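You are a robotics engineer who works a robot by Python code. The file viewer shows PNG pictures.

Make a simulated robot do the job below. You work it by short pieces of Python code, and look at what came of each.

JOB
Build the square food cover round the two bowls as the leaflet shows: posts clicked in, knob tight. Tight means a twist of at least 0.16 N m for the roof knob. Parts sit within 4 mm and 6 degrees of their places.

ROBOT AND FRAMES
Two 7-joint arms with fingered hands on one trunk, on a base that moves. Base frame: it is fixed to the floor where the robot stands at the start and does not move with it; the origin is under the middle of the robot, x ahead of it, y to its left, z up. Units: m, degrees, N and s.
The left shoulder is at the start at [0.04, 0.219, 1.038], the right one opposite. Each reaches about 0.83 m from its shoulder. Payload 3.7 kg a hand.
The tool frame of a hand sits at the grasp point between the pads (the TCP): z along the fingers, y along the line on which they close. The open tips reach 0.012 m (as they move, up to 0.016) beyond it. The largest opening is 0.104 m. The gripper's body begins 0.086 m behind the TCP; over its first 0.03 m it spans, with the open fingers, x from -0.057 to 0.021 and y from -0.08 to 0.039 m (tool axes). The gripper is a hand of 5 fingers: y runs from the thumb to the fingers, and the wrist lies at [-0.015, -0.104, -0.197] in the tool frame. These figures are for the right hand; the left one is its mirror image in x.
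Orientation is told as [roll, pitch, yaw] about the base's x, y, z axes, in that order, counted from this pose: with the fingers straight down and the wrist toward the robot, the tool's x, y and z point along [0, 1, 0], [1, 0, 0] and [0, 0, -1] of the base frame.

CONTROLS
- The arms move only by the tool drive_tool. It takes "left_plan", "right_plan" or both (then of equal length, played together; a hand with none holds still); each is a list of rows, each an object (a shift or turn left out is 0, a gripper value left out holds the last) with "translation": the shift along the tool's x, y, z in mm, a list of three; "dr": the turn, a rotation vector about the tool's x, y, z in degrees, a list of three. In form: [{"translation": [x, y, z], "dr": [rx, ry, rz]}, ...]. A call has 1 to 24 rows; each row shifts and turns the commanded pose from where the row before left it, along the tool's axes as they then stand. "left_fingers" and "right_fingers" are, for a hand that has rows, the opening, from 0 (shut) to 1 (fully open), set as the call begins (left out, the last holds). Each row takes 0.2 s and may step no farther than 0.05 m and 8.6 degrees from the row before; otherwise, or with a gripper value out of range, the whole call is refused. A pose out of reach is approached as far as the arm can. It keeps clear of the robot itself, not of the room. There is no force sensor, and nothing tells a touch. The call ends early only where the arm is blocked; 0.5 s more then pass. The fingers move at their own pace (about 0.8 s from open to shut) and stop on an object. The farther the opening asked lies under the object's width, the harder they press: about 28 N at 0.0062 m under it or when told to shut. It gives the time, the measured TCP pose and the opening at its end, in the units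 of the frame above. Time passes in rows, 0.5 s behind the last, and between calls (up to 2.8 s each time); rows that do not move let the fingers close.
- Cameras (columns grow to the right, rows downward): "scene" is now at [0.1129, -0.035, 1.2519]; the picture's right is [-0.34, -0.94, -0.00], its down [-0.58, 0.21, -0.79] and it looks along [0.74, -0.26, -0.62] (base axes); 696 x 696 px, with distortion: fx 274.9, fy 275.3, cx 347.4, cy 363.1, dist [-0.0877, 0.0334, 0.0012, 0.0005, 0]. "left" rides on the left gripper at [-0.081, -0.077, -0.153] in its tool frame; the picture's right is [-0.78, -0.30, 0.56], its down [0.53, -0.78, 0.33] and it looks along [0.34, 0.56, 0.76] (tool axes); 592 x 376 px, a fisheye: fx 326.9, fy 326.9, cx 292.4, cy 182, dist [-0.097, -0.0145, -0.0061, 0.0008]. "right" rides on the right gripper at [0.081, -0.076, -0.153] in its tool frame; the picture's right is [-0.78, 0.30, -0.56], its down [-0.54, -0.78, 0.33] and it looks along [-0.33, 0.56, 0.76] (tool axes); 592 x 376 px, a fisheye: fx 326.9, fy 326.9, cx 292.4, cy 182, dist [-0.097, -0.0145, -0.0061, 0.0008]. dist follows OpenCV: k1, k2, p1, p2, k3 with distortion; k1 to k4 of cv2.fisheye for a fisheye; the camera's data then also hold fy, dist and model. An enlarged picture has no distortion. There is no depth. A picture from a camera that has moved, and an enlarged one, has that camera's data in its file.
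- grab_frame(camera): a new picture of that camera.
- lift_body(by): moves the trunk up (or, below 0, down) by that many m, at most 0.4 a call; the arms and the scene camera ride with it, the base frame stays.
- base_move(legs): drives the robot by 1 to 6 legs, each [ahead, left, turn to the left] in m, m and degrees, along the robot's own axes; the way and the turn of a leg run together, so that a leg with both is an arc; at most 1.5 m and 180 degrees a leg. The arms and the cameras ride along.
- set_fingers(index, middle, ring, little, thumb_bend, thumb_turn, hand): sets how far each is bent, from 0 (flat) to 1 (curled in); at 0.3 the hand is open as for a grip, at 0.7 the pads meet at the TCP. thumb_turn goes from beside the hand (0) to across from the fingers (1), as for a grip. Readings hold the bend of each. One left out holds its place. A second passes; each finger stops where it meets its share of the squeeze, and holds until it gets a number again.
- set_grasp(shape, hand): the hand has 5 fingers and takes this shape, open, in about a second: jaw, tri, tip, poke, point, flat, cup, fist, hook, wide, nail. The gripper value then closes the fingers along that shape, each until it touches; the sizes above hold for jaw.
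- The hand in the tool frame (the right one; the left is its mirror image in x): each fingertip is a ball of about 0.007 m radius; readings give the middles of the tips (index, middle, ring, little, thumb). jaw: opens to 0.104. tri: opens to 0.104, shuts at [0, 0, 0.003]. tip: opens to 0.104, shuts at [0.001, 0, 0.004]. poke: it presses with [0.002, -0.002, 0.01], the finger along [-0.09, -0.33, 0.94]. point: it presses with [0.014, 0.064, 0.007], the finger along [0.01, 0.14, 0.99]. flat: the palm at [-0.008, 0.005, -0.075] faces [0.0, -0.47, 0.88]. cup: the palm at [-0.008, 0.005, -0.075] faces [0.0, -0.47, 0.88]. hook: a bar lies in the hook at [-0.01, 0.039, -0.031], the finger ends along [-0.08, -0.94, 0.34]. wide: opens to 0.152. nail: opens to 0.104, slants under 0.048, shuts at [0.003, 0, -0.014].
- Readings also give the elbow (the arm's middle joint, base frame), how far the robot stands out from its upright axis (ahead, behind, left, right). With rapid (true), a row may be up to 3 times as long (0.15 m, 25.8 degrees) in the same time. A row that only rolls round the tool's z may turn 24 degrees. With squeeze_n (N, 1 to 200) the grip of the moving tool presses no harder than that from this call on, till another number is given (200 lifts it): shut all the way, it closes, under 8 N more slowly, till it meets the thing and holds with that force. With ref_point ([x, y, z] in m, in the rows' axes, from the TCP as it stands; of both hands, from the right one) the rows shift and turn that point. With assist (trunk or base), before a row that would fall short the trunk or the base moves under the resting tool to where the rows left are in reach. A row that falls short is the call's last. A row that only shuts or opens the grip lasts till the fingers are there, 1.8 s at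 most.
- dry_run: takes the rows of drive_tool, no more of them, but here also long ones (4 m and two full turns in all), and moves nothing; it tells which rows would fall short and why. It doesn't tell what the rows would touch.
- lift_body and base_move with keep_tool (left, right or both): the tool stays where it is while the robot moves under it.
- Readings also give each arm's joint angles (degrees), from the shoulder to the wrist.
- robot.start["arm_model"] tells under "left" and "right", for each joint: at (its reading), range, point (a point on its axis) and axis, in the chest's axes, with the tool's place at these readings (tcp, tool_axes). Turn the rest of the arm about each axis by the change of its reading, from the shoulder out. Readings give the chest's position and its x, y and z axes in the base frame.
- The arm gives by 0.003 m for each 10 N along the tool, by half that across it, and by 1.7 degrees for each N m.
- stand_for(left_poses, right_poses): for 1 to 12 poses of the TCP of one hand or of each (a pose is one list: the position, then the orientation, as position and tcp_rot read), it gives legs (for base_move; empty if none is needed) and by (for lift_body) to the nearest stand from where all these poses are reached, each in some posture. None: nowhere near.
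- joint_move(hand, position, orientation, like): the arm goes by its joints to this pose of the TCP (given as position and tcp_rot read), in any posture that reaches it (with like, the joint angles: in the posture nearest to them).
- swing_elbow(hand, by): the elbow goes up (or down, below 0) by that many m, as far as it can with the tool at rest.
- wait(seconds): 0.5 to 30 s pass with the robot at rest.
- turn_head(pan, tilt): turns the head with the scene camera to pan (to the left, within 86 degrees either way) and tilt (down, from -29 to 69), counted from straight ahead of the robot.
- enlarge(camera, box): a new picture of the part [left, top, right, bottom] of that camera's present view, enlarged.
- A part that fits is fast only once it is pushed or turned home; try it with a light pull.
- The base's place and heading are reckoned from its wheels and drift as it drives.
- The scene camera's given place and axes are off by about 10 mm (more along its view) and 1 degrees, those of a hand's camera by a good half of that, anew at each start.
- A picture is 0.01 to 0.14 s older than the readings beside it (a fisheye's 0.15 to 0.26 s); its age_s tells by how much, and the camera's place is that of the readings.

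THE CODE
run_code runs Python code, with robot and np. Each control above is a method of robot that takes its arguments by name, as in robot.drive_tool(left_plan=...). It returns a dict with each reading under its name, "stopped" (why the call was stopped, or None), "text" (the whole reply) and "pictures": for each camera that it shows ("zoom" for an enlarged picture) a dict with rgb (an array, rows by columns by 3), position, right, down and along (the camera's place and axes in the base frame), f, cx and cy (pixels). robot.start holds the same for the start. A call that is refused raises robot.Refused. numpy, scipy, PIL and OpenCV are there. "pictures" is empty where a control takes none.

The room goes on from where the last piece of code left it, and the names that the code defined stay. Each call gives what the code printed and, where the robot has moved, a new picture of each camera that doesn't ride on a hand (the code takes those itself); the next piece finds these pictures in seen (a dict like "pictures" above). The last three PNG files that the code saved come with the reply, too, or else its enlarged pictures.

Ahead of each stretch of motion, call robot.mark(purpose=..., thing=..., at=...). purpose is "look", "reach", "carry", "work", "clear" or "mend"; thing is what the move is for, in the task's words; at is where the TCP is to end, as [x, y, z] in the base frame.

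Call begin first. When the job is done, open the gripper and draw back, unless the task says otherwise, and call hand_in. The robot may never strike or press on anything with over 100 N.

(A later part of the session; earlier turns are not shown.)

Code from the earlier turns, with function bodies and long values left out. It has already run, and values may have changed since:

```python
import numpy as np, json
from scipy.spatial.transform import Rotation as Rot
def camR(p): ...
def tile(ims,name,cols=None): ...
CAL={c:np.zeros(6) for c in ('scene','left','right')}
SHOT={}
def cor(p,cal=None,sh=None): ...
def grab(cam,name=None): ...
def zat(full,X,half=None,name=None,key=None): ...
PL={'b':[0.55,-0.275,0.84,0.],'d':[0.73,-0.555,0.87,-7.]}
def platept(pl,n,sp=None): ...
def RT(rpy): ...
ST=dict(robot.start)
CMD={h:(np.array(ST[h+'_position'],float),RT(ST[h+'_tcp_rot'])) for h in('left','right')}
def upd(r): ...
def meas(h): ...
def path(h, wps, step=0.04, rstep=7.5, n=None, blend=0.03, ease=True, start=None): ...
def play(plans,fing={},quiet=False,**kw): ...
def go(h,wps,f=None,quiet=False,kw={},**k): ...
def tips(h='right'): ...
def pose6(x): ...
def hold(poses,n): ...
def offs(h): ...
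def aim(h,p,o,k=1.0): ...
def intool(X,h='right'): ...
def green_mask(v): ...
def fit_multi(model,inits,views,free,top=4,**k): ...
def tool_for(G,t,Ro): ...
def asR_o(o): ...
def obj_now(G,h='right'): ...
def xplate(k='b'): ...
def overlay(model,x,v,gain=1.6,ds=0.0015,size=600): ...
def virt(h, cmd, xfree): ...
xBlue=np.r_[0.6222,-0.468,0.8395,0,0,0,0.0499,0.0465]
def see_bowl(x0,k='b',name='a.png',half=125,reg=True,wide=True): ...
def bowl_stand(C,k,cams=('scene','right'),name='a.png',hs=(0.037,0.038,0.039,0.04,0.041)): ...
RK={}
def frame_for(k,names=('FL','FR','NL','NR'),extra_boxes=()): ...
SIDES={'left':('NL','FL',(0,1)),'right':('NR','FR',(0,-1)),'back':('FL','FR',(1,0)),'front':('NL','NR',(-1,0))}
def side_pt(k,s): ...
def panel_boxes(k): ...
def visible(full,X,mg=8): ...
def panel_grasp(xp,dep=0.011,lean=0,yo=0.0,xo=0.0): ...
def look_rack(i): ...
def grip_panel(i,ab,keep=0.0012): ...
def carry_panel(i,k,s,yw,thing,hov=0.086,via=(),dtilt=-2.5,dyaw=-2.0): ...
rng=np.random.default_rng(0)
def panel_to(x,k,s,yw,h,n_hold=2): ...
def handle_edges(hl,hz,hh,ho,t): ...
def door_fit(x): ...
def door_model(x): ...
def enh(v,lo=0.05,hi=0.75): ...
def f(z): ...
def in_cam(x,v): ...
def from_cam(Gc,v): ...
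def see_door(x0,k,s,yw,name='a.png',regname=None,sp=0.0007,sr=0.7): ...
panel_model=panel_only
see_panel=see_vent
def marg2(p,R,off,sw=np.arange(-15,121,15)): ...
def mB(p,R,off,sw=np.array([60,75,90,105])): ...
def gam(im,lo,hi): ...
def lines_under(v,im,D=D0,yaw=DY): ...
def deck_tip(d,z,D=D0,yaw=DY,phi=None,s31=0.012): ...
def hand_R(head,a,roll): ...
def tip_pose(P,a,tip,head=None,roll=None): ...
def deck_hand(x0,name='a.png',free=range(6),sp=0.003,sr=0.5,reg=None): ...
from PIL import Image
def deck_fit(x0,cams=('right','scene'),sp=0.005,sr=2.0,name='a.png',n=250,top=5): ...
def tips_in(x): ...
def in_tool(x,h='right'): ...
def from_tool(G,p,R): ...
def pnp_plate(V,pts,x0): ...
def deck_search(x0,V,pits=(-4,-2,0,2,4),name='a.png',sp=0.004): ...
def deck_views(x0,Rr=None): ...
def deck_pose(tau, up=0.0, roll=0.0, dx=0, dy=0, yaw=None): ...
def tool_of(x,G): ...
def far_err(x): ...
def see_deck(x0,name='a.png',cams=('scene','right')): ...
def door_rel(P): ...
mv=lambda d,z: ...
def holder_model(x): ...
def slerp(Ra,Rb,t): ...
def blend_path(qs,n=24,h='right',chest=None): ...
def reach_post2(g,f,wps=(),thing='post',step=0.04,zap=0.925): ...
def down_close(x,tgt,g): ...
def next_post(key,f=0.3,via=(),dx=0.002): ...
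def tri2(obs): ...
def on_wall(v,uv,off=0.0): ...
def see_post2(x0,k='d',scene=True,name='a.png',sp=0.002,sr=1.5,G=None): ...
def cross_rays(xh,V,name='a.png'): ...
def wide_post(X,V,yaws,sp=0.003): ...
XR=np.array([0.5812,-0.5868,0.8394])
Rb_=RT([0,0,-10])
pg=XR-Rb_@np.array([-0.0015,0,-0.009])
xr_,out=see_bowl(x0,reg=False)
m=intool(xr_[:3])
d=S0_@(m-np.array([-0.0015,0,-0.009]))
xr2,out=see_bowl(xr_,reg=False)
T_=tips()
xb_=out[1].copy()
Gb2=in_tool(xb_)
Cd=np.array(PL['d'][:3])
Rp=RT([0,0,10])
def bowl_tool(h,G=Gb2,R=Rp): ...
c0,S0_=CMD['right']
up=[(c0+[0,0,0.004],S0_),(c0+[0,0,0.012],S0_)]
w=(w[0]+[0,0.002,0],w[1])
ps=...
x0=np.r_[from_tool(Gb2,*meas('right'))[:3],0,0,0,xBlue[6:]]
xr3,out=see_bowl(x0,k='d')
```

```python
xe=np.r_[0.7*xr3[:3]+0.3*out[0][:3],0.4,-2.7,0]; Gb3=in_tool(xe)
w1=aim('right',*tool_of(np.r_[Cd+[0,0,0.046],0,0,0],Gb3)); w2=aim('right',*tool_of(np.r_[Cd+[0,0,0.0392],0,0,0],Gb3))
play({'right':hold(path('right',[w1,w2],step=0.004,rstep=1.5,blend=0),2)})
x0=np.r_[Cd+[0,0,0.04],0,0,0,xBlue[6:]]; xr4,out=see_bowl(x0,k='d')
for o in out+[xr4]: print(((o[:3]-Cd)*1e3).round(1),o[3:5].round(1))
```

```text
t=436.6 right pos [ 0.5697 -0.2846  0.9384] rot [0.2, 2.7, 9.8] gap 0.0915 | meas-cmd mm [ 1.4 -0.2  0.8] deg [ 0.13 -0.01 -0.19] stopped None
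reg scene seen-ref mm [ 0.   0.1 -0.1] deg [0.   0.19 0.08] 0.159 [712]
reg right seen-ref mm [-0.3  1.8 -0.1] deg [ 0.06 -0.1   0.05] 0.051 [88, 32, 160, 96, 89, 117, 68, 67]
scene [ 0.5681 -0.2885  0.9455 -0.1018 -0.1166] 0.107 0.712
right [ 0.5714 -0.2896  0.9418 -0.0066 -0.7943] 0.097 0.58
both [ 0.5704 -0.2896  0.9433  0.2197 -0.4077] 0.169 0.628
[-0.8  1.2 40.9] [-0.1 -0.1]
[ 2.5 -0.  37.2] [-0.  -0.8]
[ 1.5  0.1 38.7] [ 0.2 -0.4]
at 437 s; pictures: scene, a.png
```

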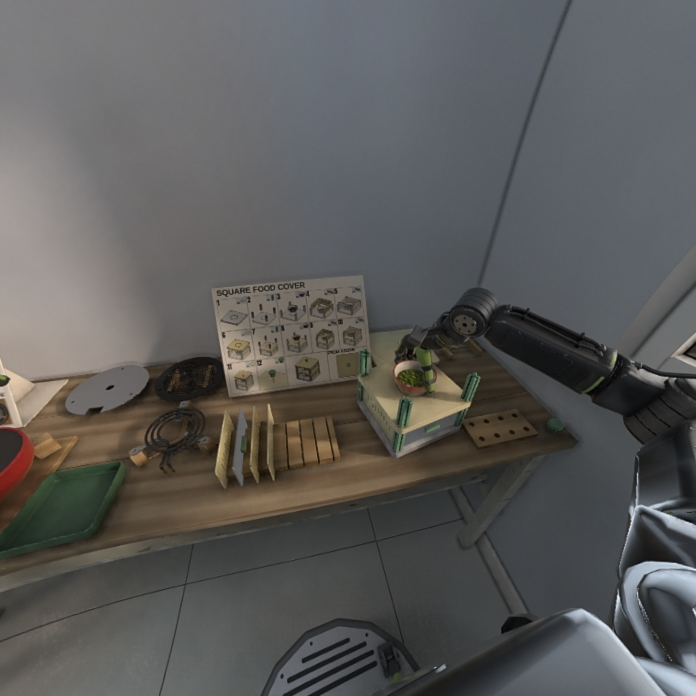

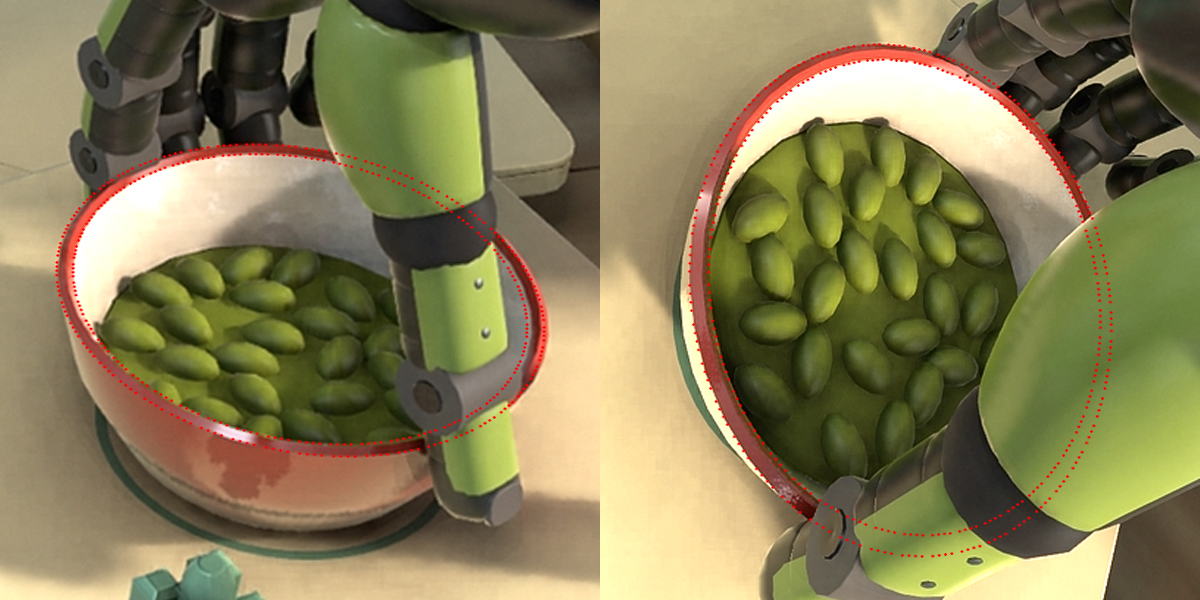

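```python
robot.mark(purpose='clear',thing='red bowl',at=[float(v) for v in CMD['right'][0]+[0,0,0.08]])
play({'right':[CMD['right']]},{'right':0.8}); print(ST['right_fingertips'])
xr5=bowl_stand(Cd,'d')
```

```text
t=438.0 right pos [ 0.5694 -0.2851  0.9381] rot [0.3, 2.8, 9.8] gap 0.1207 | meas-cmd mm [ 1.1 -0.7  0.5] deg [ 0.21  0.11 -0.2 ] stopped None
[[0.0061, 0.0677, -0.0028], [-0.0097, 0.0678, -0.0014], [-0.0274, 0.068, -0.0049], [-0.0421, 0.0636, -0.0243], [-0.0003, -0.069, -0.0026]]
[ 0.25  0.58 39.85] 0.154 0.634
[ 0.34  0.53 39.66] [ 0.1874 -0.2905] 0.119
at 438 s; pictures: scene, a.png
```

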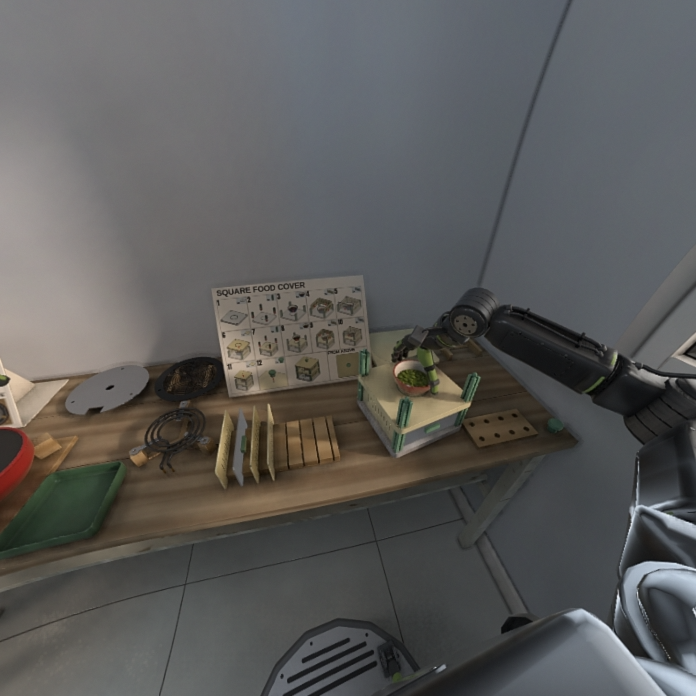

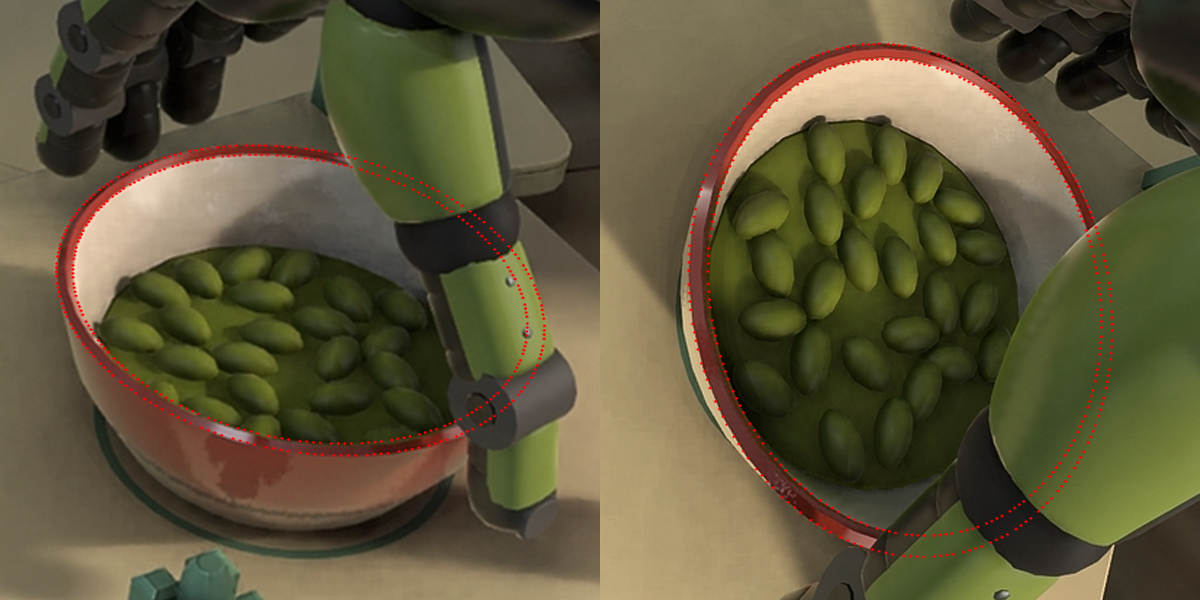

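```python
S=grab('scene'); SHOT.pop(S['shot'],None); ps=zat(S,RK[2][:3]+[0,0.01,0.04],58); ims=[]
for i in (3,2,0):
    x0=RK[i].copy(); 
    x,info=fit_multi(panel_model,[x0+np.r_[dx,dy,np.zeros(8)] for dx in np.arange(-.004,.0041,.002) for dy in np.arange(-.003,.0031,.001)],[ps],[0,1],wins=(1,0.6,0.4),top=3,masks=[lambda W,uv:W[:,2]>0.84]); print(i,((x[:3]-x0[:3])*1e3).round(1),info['med'],info['score']); ims.append(overlay(panel_model,x,ps,1.1,size=500))
tile(ims,'a.png')
for i,lean in ((3,20),(2,0),(0,0)):
    w=panel_grasp(RK[i],0.011,lean,0.0015); print('pick',i,mB(w[0],w[1],[0,0,0]))
yd=PL['d'][3]
for s,yw,lean in (('right',yd,20),('back',yd-90,0),('left',yd,0),('front',yd-90,0)):
    for h in (0.096,0):
        w=panel_grasp(np.r_[side_pt('d',s)+[0,0,h],0,0,yw],0.011,lean,0.0015); print(s,h,mB(w[0],w[1],[0,0,0]))
```

```text
3 [-0.4  0.2  0. ] 0.057 0.717
2 [-0.4  0.4  0. ] 0.075 0.67
0 [-0.3  0.5  0. ] 0.096 0.658
pick 3 d=0.443 60:46(j2) 75:49(j4) 90:49(j4) 105:38(j3)
pick 2 d=0.518 60:36(j2) 75:39(j2) 90:40(j2) 105:38(j2)
pick 0 d=0.548 60:25(j2) 75:27(j2) 90:28(j2) 105:27(j2)
right 0.096 d=0.554 60:14(j6) 75:20(j6) 90:26(j6) 105:15(j5)
right 0 d=0.542 60:20(j6) 75:27(j6) 90:33(j5) 105:19(j5)
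back 0.096 d=0.495 60:30(j6) 75:39(j6) 90:49(j6) 105:28(j3)
back 0 d=0.480 60:37(j6) 75:47(j6) 90:56(j3) 105:31(j3)
left 0.096 d=0.526 60:11(j6) 75:19(j6) 90:25(j6) 105:18(j5)
left 0 d=0.512 60:17(j6) 75:26(j6) 90:34(j6) 105:24(j5)
front 0.096 d=0.347 60:21(j6) 75:25(j4) 90:9(j3) 105:-18(j3)
front 0 d=0.325 60:21(j4) 75:21(j4) 90:21(j4) 105:-20(j3)
at 438 s; pictures: a.png
```

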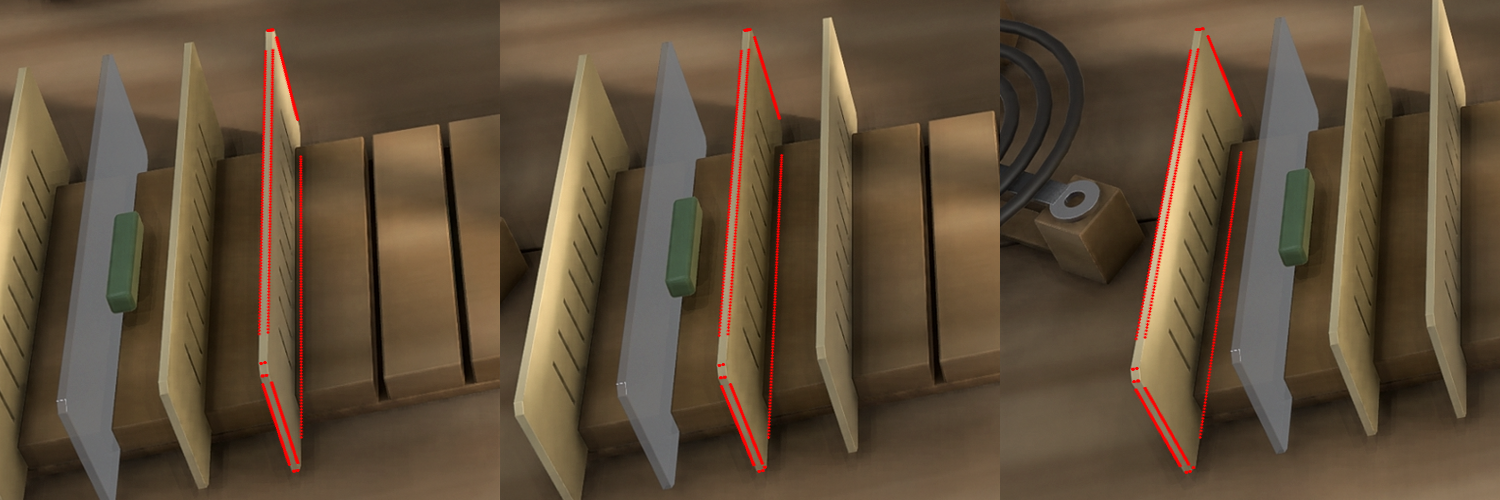

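```python
i=3; th='vented panel'; w=panel_grasp(RK[i],0.011,20,0.0015); c0,S0_=CMD['right']
robot.mark(purpose='reach',thing=th,at=[float(v) for v in w[0]])
wps=[(np.r_[c0[:2],1.03],S0_),(np.array([0.565,-0.12,1.035]),slerp(S0_,w[1],0.5)),(np.r_[w[0][:2]+[-0.003,0.0015],0.97],w[1])]
r=go('right',wps,step=0.035,rstep=7.5,blend=0.04); print(ST['right_joint angles'],ST['right_elbow'])
r=upd(robot.set_grasp(shape='tri',hand='right'))
w=(w[0]+[-0.003,0.0015,0.0],w[1])
play({'right':hold(path('right',[(w[0]+[0,0,0.026],w[1])],step=0.014),2)},{'right':0.115},squeeze_n=10); print(ST['right_joint angles'],ST['right_elbow'])
ab=look_rack(i)
```

```text
t=442.0 right pos [0.5684 0.0516 0.9701] rot [-19.6, -0.1, 83.9] gap 0.1225 | meas-cmd mm [ 1.4 -3.3  0.1] deg [0.14 0.39 0.  ] stopped None
[79.2, 26.3, -70.0, 97.5, 75.9, -65.2, -21.7] [0.3782, -0.3029, 1.0851]
t=445.3 right pos [0.5665 0.0537 0.8903] rot [-19.6, -0.1, 83.9] gap 0.011 | meas-cmd mm [-0.5 -1.2 -0.6] deg [0.14 0.39 0.  ] stopped None
[71.4, 27.1, -74.5, 97.1, 69.0, -57.5, -22.7] [0.3686, -0.3028, 1.0444]
hand-scene [-3.7  4.  -1.3] -6.18 0.098 0.458
panel to the finger side by: hand cam 1.9 readings 2.9 tips [0.0089, 0.0133, 0.0034] [-0.0091, 0.0128, 0.0039] [-0.0003, -0.0138, 0.0034]
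at 445 s; pictures: scene, a.png
```

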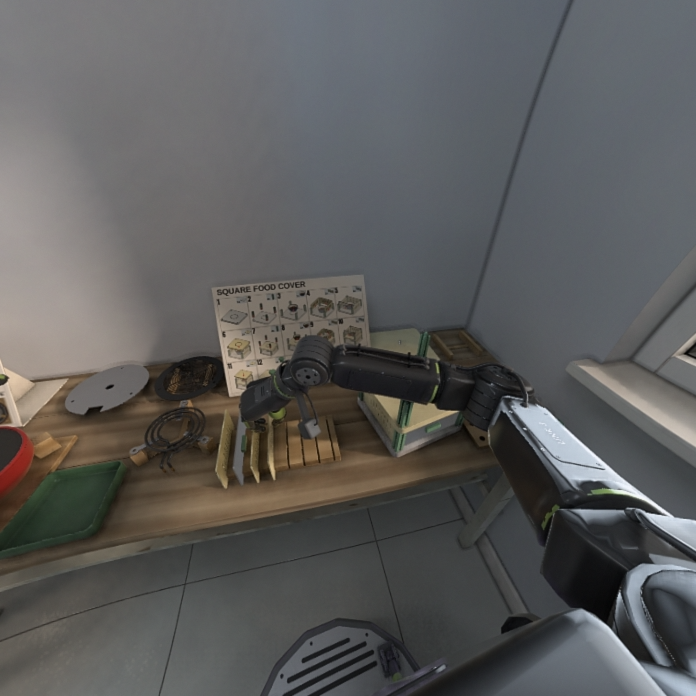

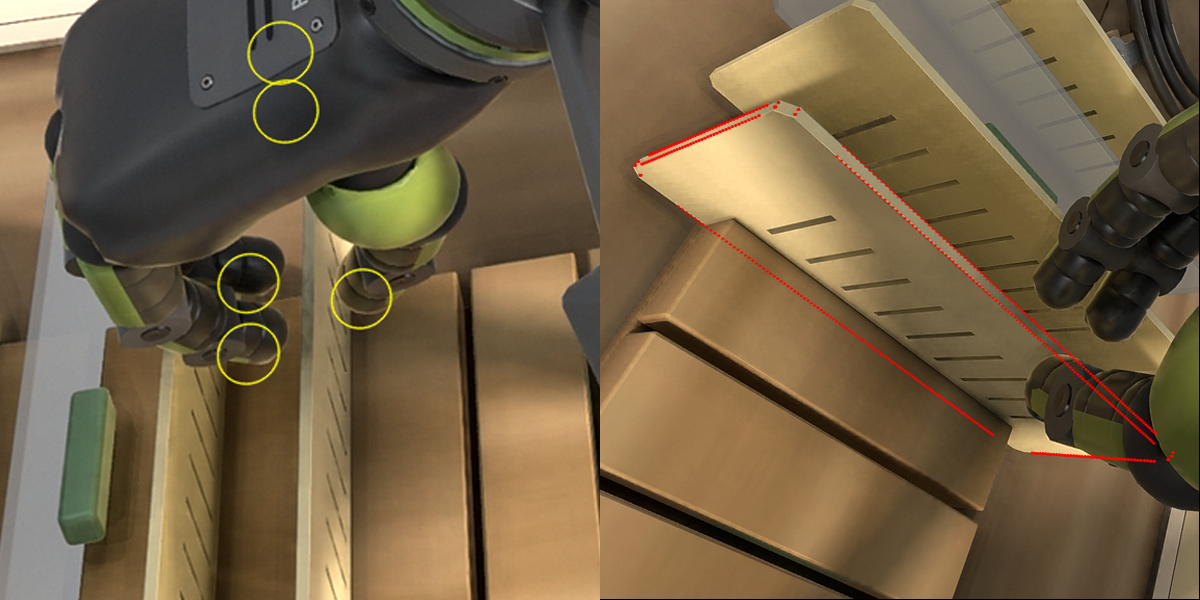

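```python
def arm_clear(pts=None,elbow=None):
    e=np.array(ST['right_elbow']) if elbow is None else elbow; p,R=meas('right'); wr=p+R@[-0.015,-0.104,-0.197] if pts is None else pts
    o={}
    for n in('NL','NR','FL','FR'):
        X=platept(PL['d'],n)+[0,0,0.075]; t=np.clip((X-e)@(wr-e)/np.sum((wr-e)**2),0,1); o[n]=round(float(np.linalg.norm(e+t*(wr-e)-X)),3)
    return o
ok=grip_panel(i,(2.7,2.7)); print(ok,ST['right_elbow'],arm_clear())
Rr=grab('right'); Image.fromarray(np.clip(Rr['rgb']*1.1,0,255).astype(np.uint8)).resize((1184,752)).save('b.png')
```

```text
give [ 0.3 -0.7  1.2]
t=447.5 right pos [0.5678 0.0548 0.8645] rot [-19.6, -0.1, 83.9] gap 0.0004 | meas-cmd mm [ 0.5 -2.7 -0.4] deg [0.14 0.39 0.  ] stopped None
[0.0083, 0.0054, 0.0037] [-0.0085, 0.0071, 0.0037] [0.0002, -0.0081, 0.0027]
True [0.3673, -0.3, 1.0325] {'NL': 0.081, 'NR': 0.16, 'FL': 0.208, 'FR': 0.299}
at 447 s; pictures: scene, b.png
```

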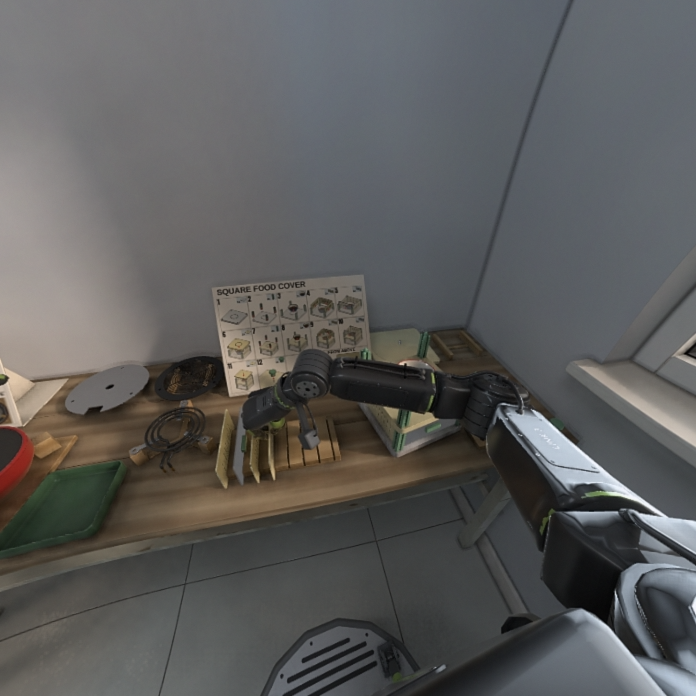

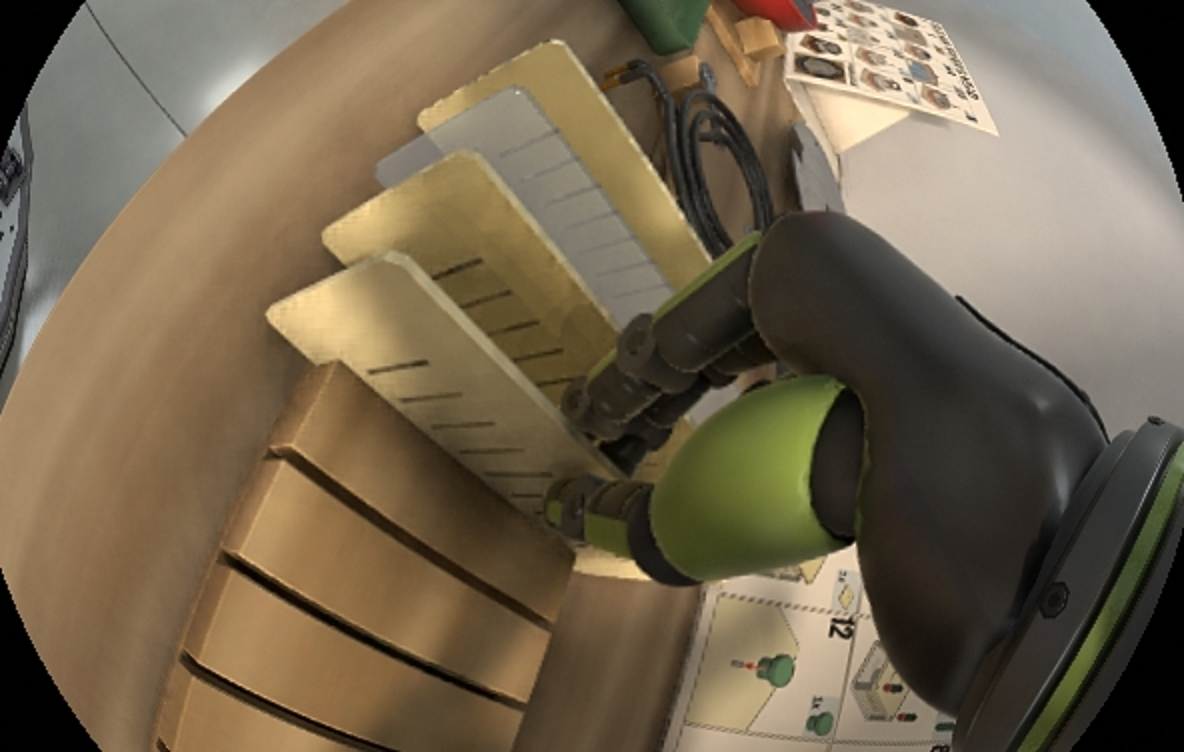

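```python
k='d'; s='right'; yw=yd
G=carry_panel(i,k,s,yw,th,dtilt=-2.7,dyaw=-1.0)
if G is not None: x,aux=see_panel(obj_now(G),k,s,yw,regname='b.png')
```

```text
every row is in reach
right fingertips at the last pose, as now bent (base frame): [[0.566, -0.372, 0.959], [0.582, -0.37, 0.966], [0.579, -0.387, 1.026], [0.588, -0.388, 1.035], [0.575, -0.385, 0.962]]
t=452.8 right pos [ 0.573  -0.3788  1.0521] rot [-19.5, -2.8, 97.1] gap 0.0003 | meas-cmd mm [-0.  -3.1 -0.1] deg [-0.02  0.15  0.11] stopped None
[82.8, 58.2, -49.9, 56.7, 111.1, -103.3, -95.9] [0.2701, -0.4388, 1.1198]
reg scene seen-ref mm [-0.2  0.2  0.2] deg [0.02 0.04 0.15] 0.141 0.408 [958, 990, 945, 1341]
reg right seen-ref mm [-4.   4.9  1.1] deg [0.1  0.13 0.16] 0.169 0.098 [231, 152, 368, 287]
right 0.097 0.321 ends (along, across, height) mm [-5.12 -7.84 87.25] [-5.2  -2.87 86.14] tilt,pitch,yaw [-1.62  0.39  1.73]
scene 0.023 0.785 ends (along, across, height) mm [-6.49 -8.86 89.42] [-6.58 -3.5  88.57] tilt,pitch,yaw [-2.01  0.29  1.86]
fused miss [0.2, 0.2] ends (along, across, height) mm [-6.01 -8.73 88.51] [-6.09 -3.57 87.53] tilt,pitch,yaw [-1.81  0.34  1.79]
at 453 s; pictures: scene, b.png, a.png
```

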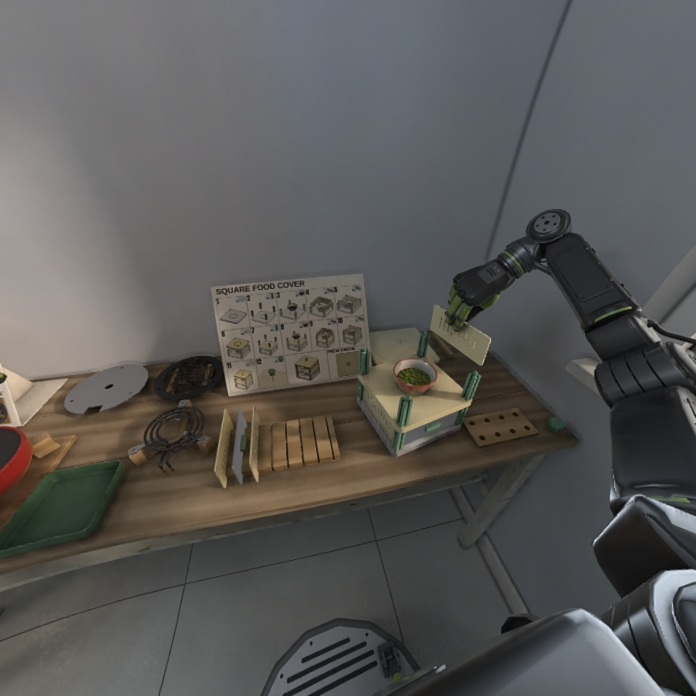

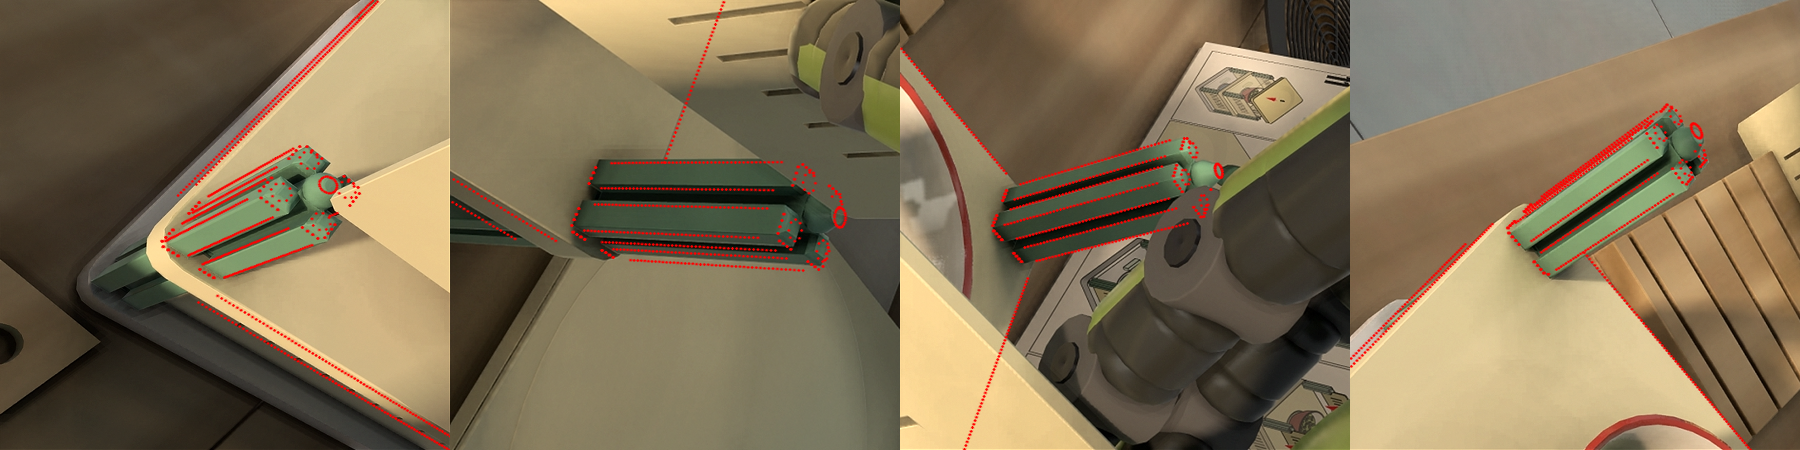

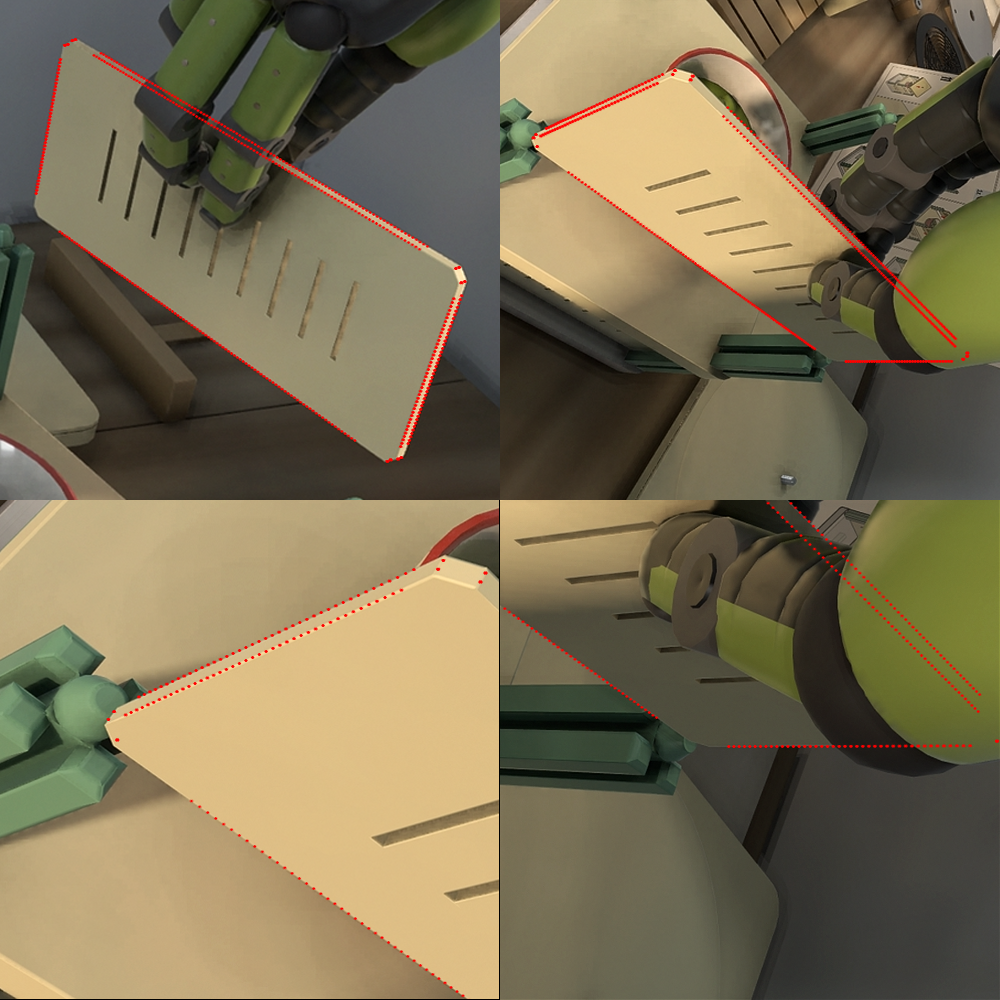

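```python
REG0=[np.zeros(3)]
def reg_frame(full,k,s,name=None):
    fm=frame_for(k,extra_boxes=panel_boxes(k)); V=[]
    for n in list(SIDES[s][:2])+[n for n in('FL','FR','NL','NR') if n not in SIDES[s][:2]]:
        X=platept(PL[k],n)+[0,0,0.05]
        if visible(full,X): V.append(zat(full,X,None if full['cam']=='scene' else 60))
    SHOT.pop(full['shot'],None); x0=xplate(k)[:6]
    if full['cam']=='scene':
        x,info=fit_multi(fm,[x0],V,range(6),wins=(1.5,1,0.6,0.4),top=3,prior=lambda z:np.concatenate([(z[:3]-x0[:3])/0.003*0.5,(z[3:6]-x0[3:6])/0.15*0.5]))
    else:
        pri=lambda z:np.concatenate([(z[:3]-x0[:3])/0.006*0.5,(z[3:6]-x0[3:6])/0.25*0.5]); gm=[green_mask(v) for v in V]
        inits=[x0+np.r_[dx,dy,dz,0,0,0] for dx in np.arange(-.0075,.0046,.0015) for dy in np.arange(-.003,.0091,.0015) for dz in np.arange(-.0045,.0031,.0015)]
        x,info=fit_multi(fm,inits,V,range(6),wins=(1.5,1,0.6,0.4),top=6,prior=pri,masks=gm)
        x2,i2=fit_multi(fm,[x+np.r_[rng.normal(size=3)*0.0012,rng.normal(size=3)*0.15] for _ in range(80)],V,range(6),wins=(1,0.6,0.4),top=4,prior=pri,masks=gm)
        if i2['score']>info['score']: x,info=x2,i2
    Ra,ta=pose6(x); Rb,tb=pose6(x0); dR=Rb@Ra.T; v=V[0]; q=cor(v); Rn=dR@camR(q); pn=dR@(q['position']-ta)+tb; R=camR(v)
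    SHOT[v['shot']]=np.concatenate([Rot.from_matrix(R.T@Rn).as_rotvec(),R.T@(pn-v['position'])])-CAL[v['cam']]
    print('reg',v['cam'],'seen-ref mm',((ta-tb)*1e3).round(1),'deg',(x[3:6]-x0[3:6]).round(2),info['med'],info['score'],info['n'])
    if name: tile([overlay(fm,x0,v,1.2,size=450) for v in V],name)
    return V
import time; t0=time.time(); x,aux=see_panel(x,k,s,yw,regname='b.png'); print(time.time()-t0)
```

```text
reg scene seen-ref mm [-0.2  0.2  0.2] deg [0.02 0.03 0.15] 0.14 0.408 [956, 994, 943, 1342]
reg right seen-ref mm [-2.7  6.8 -0.7] deg [0.25 0.06 0.18] 0.114 0.154 [330, 329, 323, 339]
right 0.085 0.326 ends (along, across, height) mm [-6.48 -9.28 89.13] [-6.56 -4.39 88.05] tilt,pitch,yaw [-1.79  0.38  1.7 ]
scene 0.022 0.786 ends (along, across, height) mm [-6.67 -8.74 89.5 ] [-6.75 -3.42 88.61] tilt,pitch,yaw [-2.02  0.31  1.85]
fused miss [0.1, 0.1] ends (along, across, height) mm [-6.26 -9.34 88.98] [-6.35 -4.23 87.99] tilt,pitch,yaw [-1.9   0.34  1.77]
162.60896849632263
at 453 s; pictures: b.png, a.png
```

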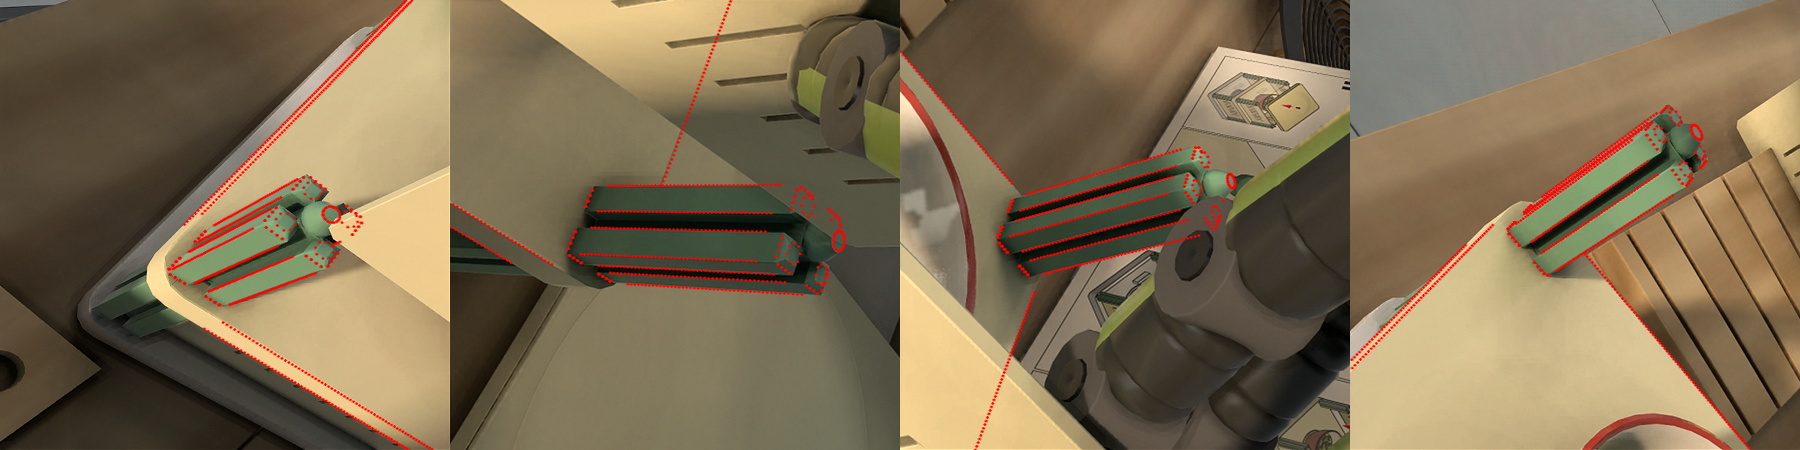

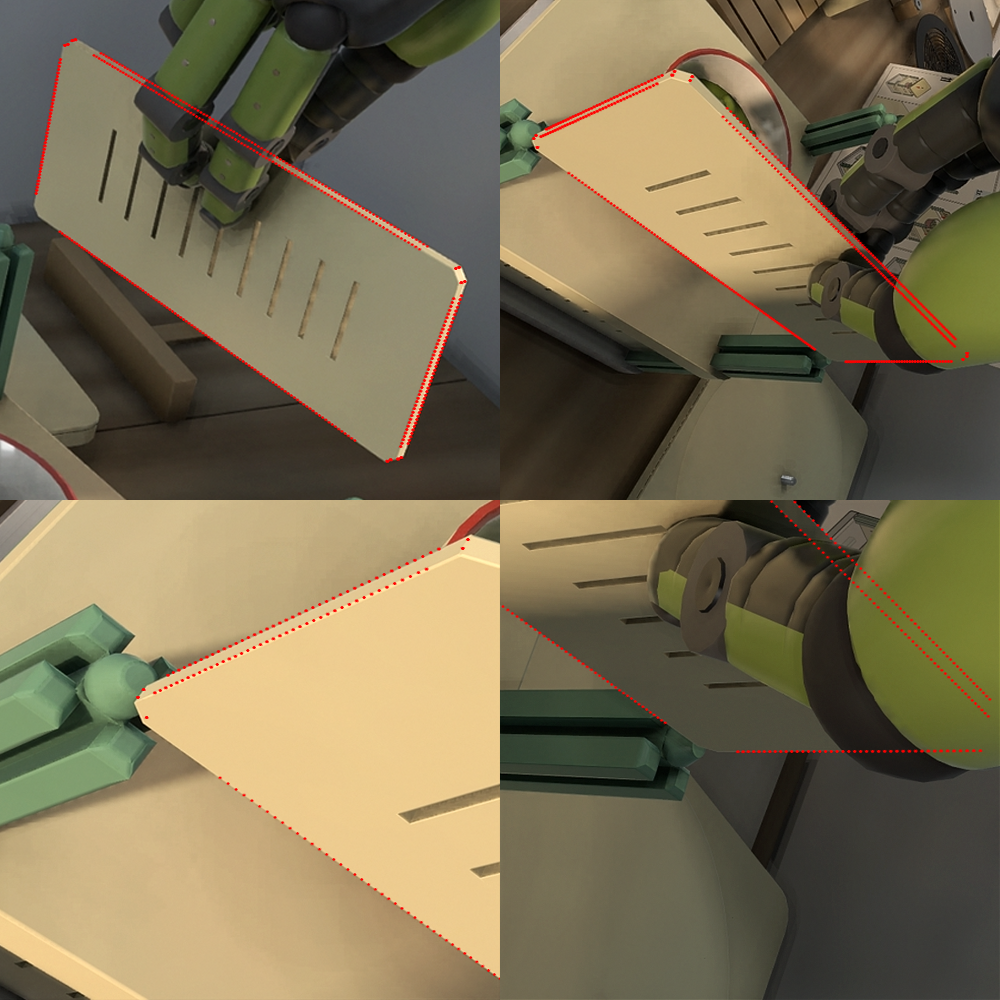

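```python
REG0=[np.array([-0.0027,0.0068,-0.0007])]
def reg_frame(full,k,s,name=None):
    fm=frame_for(k,extra_boxes=panel_boxes(k)); V=[]
    for n in list(SIDES[s][:2])+[n for n in('FL','FR','NL','NR') if n not in SIDES[s][:2]]:
        X=platept(PL[k],n)+[0,0,0.05]
        if visible(full,X): V.append(zat(full,X,None if full['cam']=='scene' else 60))
    SHOT.pop(full['shot'],None); x0=xplate(k)[:6]
    if full['cam']=='scene':
        x,info=fit_multi(fm,[x0],V,range(6),wins=(1.5,1,0.6,0.4),top=3,prior=lambda z:np.concatenate([(z[:3]-x0[:3])/0.003*0.5,(z[3:6]-x0[3:6])/0.15*0.5]))
    else:
        pri=lambda z:np.concatenate([(z[:3]-x0[:3])/0.006*0.5,(z[3:6]-x0[3:6])/0.25*0.5]); gm=[green_mask(v) for v in V]
        inits=[x0+np.r_[REG0[0]+[dx,dy,dz],0,0,0] for dx in np.arange(-.003,.0031,.0015) for dy in np.arange(-.003,.0031,.0015) for dz in (-.0015,0,.0015)]
        x,info=fit_multi(fm,inits,V,range(6),wins=(1.5,1,0.6,0.4),top=4,prior=pri,masks=gm); REG0[0]=x[:3]-x0[:3]
    Ra,ta=pose6(x); Rb,tb=pose6(x0); dR=Rb@Ra.T; v=V[0]; q=cor(v); Rn=dR@camR(q); pn=dR@(q['position']-ta)+tb; R=camR(v)
    SHOT[v['shot']]=np.concatenate([Rot.from_matrix(R.T@Rn).as_rotvec(),R.T@(pn-v['position'])])-CAL[v['cam']]
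    print('reg',v['cam'],'seen-ref mm',((ta-tb)*1e3).round(1),'deg',(x[3:6]-x0[3:6]).round(2),info['med'],info['score'],info['n'])
    if name: tile([overlay(fm,x0,v,1.2,size=450) for v in V],name)
    return V
t0=time.time(); x,aux=panel_to(x,k,s,yw,0.0765); print(time.time()-t0)
```

```text
t=454.5 right pos [ 0.5789 -0.3718  1.0402] rot [-20.1, -4.8, 95.4] gap 0.0003 | meas-cmd mm [ 0.2 -1.5 -0.2] deg [ 0.11 -0.12  0.15] stopped None
reg scene seen-ref mm [-0.2  0.1  0.1] deg [0.02 0.03 0.15] 0.139 0.398 [939, 978, 944, 1341]
reg right seen-ref mm [-2.1  3.7 -1. ] deg [0.16 0.11 0.24] 0.086 0.161 [346, 344, 336, 346]
right 0.072 0.338 ends (along, across, height) mm [ 0.46  3.65 76.65] [ 0.44  2.14 77.8 ] tilt,pitch,yaw [ 0.85 -0.4  -0.52]
scene 0.023 0.786 ends (along, across, height) mm [ 0.74  2.37 75.37] [ 0.73  1.26 76.63] tilt,pitch,yaw [ 0.65 -0.44 -0.39]
fused miss [0.4, 0.4] ends (along, across, height) mm [ 0.26  3.48 76.46] [ 0.25  2.17 77.67] tilt,pitch,yaw [ 0.75 -0.42 -0.45]
64.99118185043335
at 455 s; pictures: scene, a.png
```

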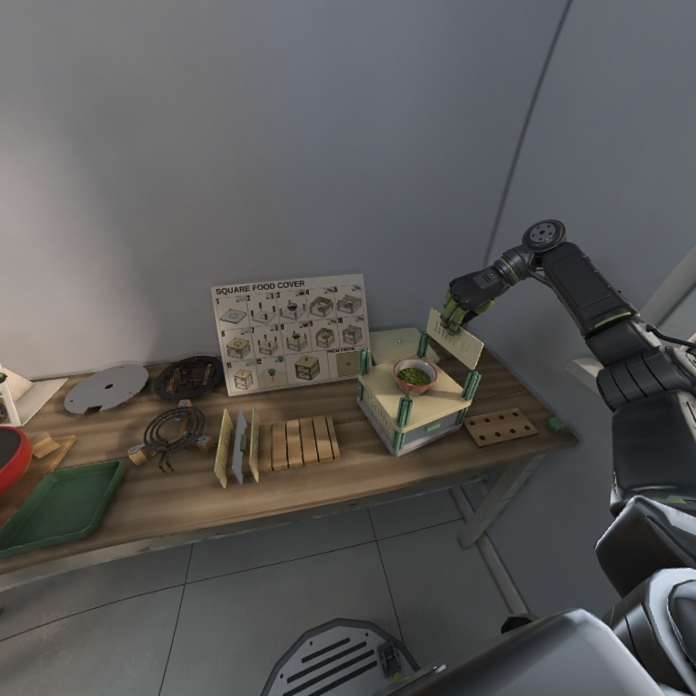

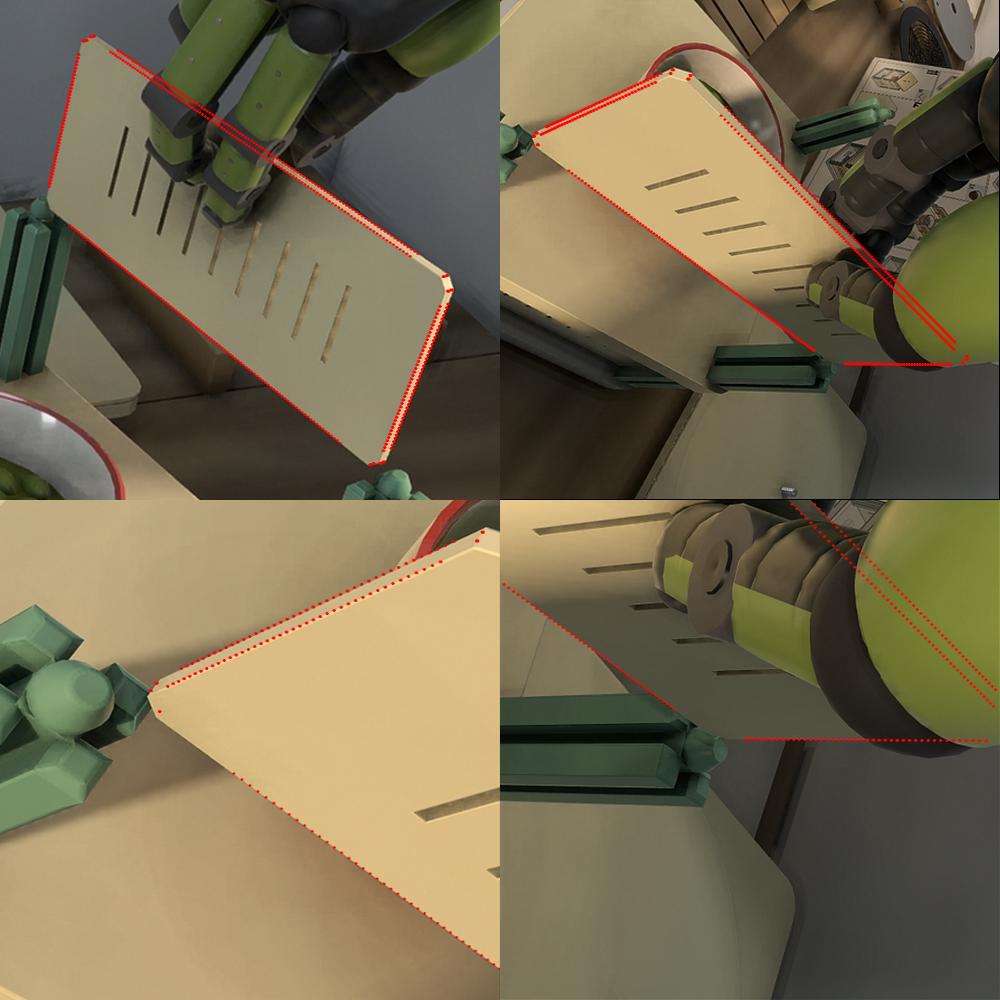

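```python
def blend_x(x,x2,w2=0.4):
    y=x.copy(); y[:6]=(1-w2)*x[:6]+w2*x2[:6]; return y
xm=blend_x(x,aux[1]); x,aux=panel_to(xm,k,s,yw,0.0745)
```

```text
t=455.4 right pos [ 0.5788 -0.3732  1.0381] rot [-19.6, -3.9, 95.8] gap 0.0003 | meas-cmd mm [-0.  -1.2 -0.1] deg [-0.09 -0.07  0.17] stopped None
reg scene seen-ref mm [-0.2  0.1  0.2] deg [0.02 0.03 0.14] 0.144 0.398 [947, 987, 945, 1344]
reg right seen-ref mm [-2.6  3.  -0.1] deg [0.25 0.06 0.25] 0.111 0.156 [337, 329, 335, 356]
right 0.067 0.34 ends (along, across, height) mm [ 0.47  0.81 74.86] [ 0.47  0.89 74.67] tilt,pitch,yaw [-0.02  0.07  0.03]
scene 0.023 0.784 ends (along, across, height) mm [ 0.54 -0.43 74.41] [ 0.54 -0.05 74.36] tilt,pitch,yaw [-0.21  0.02  0.13]
fused miss [0.2, 0.2] ends (along, across, height) mm [ 0.15  0.51 75.04] [ 0.15  0.74 74.92] tilt,pitch,yaw [-0.11  0.04  0.08]
at 455 s; pictures: scene, a.png
```

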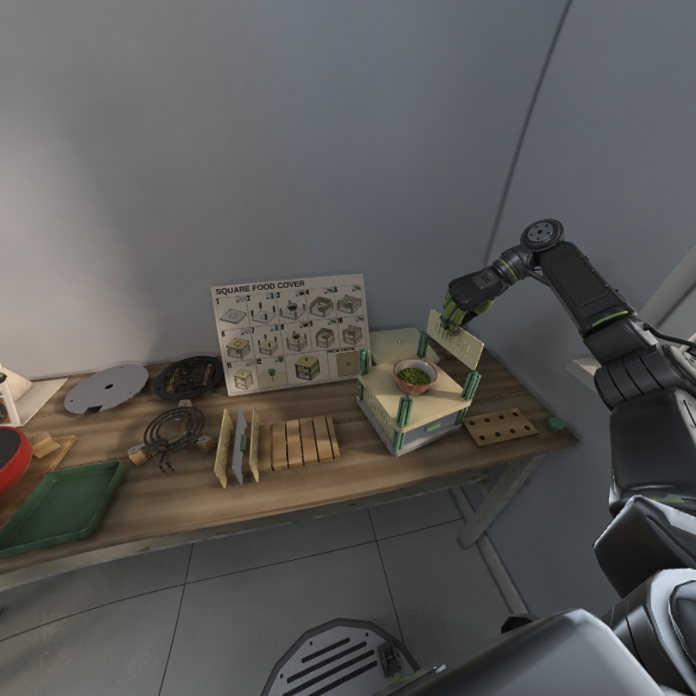

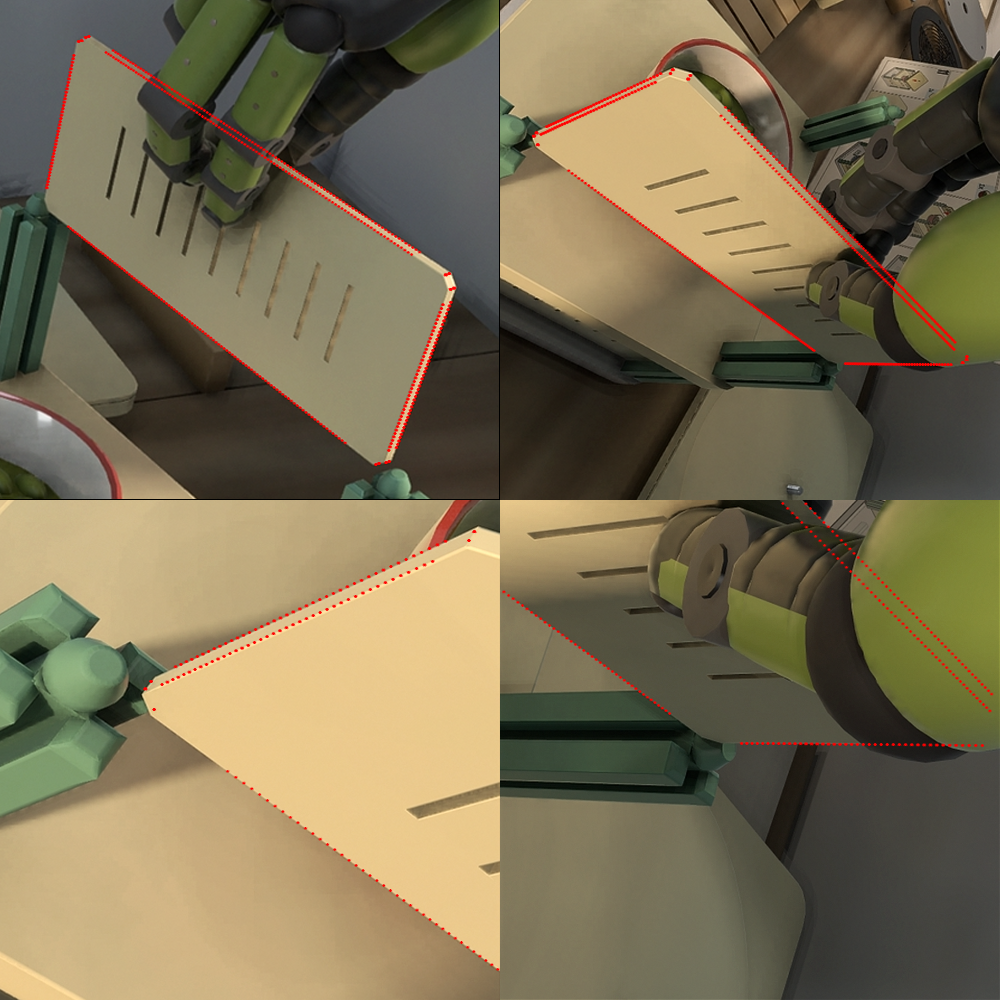

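```python
def straight_in(x,k,s,yw,thing,h=0.063):
    c=side_pt(k,s); Rz=asR_o([0,0,yw]); Gv=virt('right',CMD['right'],x); o0=offs('right')[0].copy()
    robot.mark(purpose='work',thing=thing,at=[float(v) for v in tool_for(Gv,c,Rz)[0]])
    play({'right':[tool_for(Gv,c+[0,0,z],Rz) for z in (0.0725,0.0703,0.068,h)]}); print('give',((offs('right')[0]-o0)*1e3).round(1))
    return see_panel(np.r_[c+[0,0,h+0.001],0,0,yw],k,s,yw)
x,aux=straight_in(blend_x(x,aux[1]),k,s,yw,th)
```

```text
t=456.7 right pos [ 0.5793 -0.3738  1.026 ] rot [-19.6, -3.9, 95.8] gap 0.0003 | meas-cmd mm [ 0.7 -1.3 -0.5] deg [-0.24 -0.05  0.27] stopped None
give [ 0.8 -0.1 -0.4]
reg scene seen-ref mm [-0.1  0.1  0.1] deg [0.03 0.01 0.14] 0.14 0.391 [934, 971, 943, 1346]
reg right seen-ref mm [-0.6  3.6 -1. ] deg [ 0.3  -0.03  0.24] 0.103 0.156 [331, 313, 315, 342]
right 0.066 0.337 ends (along, across, height) mm [ 0.1   0.12 63.5 ] [ 0.1  -0.13 64.49] tilt,pitch,yaw [-0.03 -0.34 -0.09]
scene 0.021 0.719 ends (along, across, height) mm [ 0.04 -0.47 62.6 ] [ 0.03 -0.86 63.19] tilt,pitch,yaw [-0.13 -0.2  -0.13]
fused miss [0.4, 0.4] ends (along, across, height) mm [-0.09  0.14 63.37] [-0.09 -0.18 64.15] tilt,pitch,yaw [-0.08 -0.27 -0.11]
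at 457 s; pictures: scene, a.png
```

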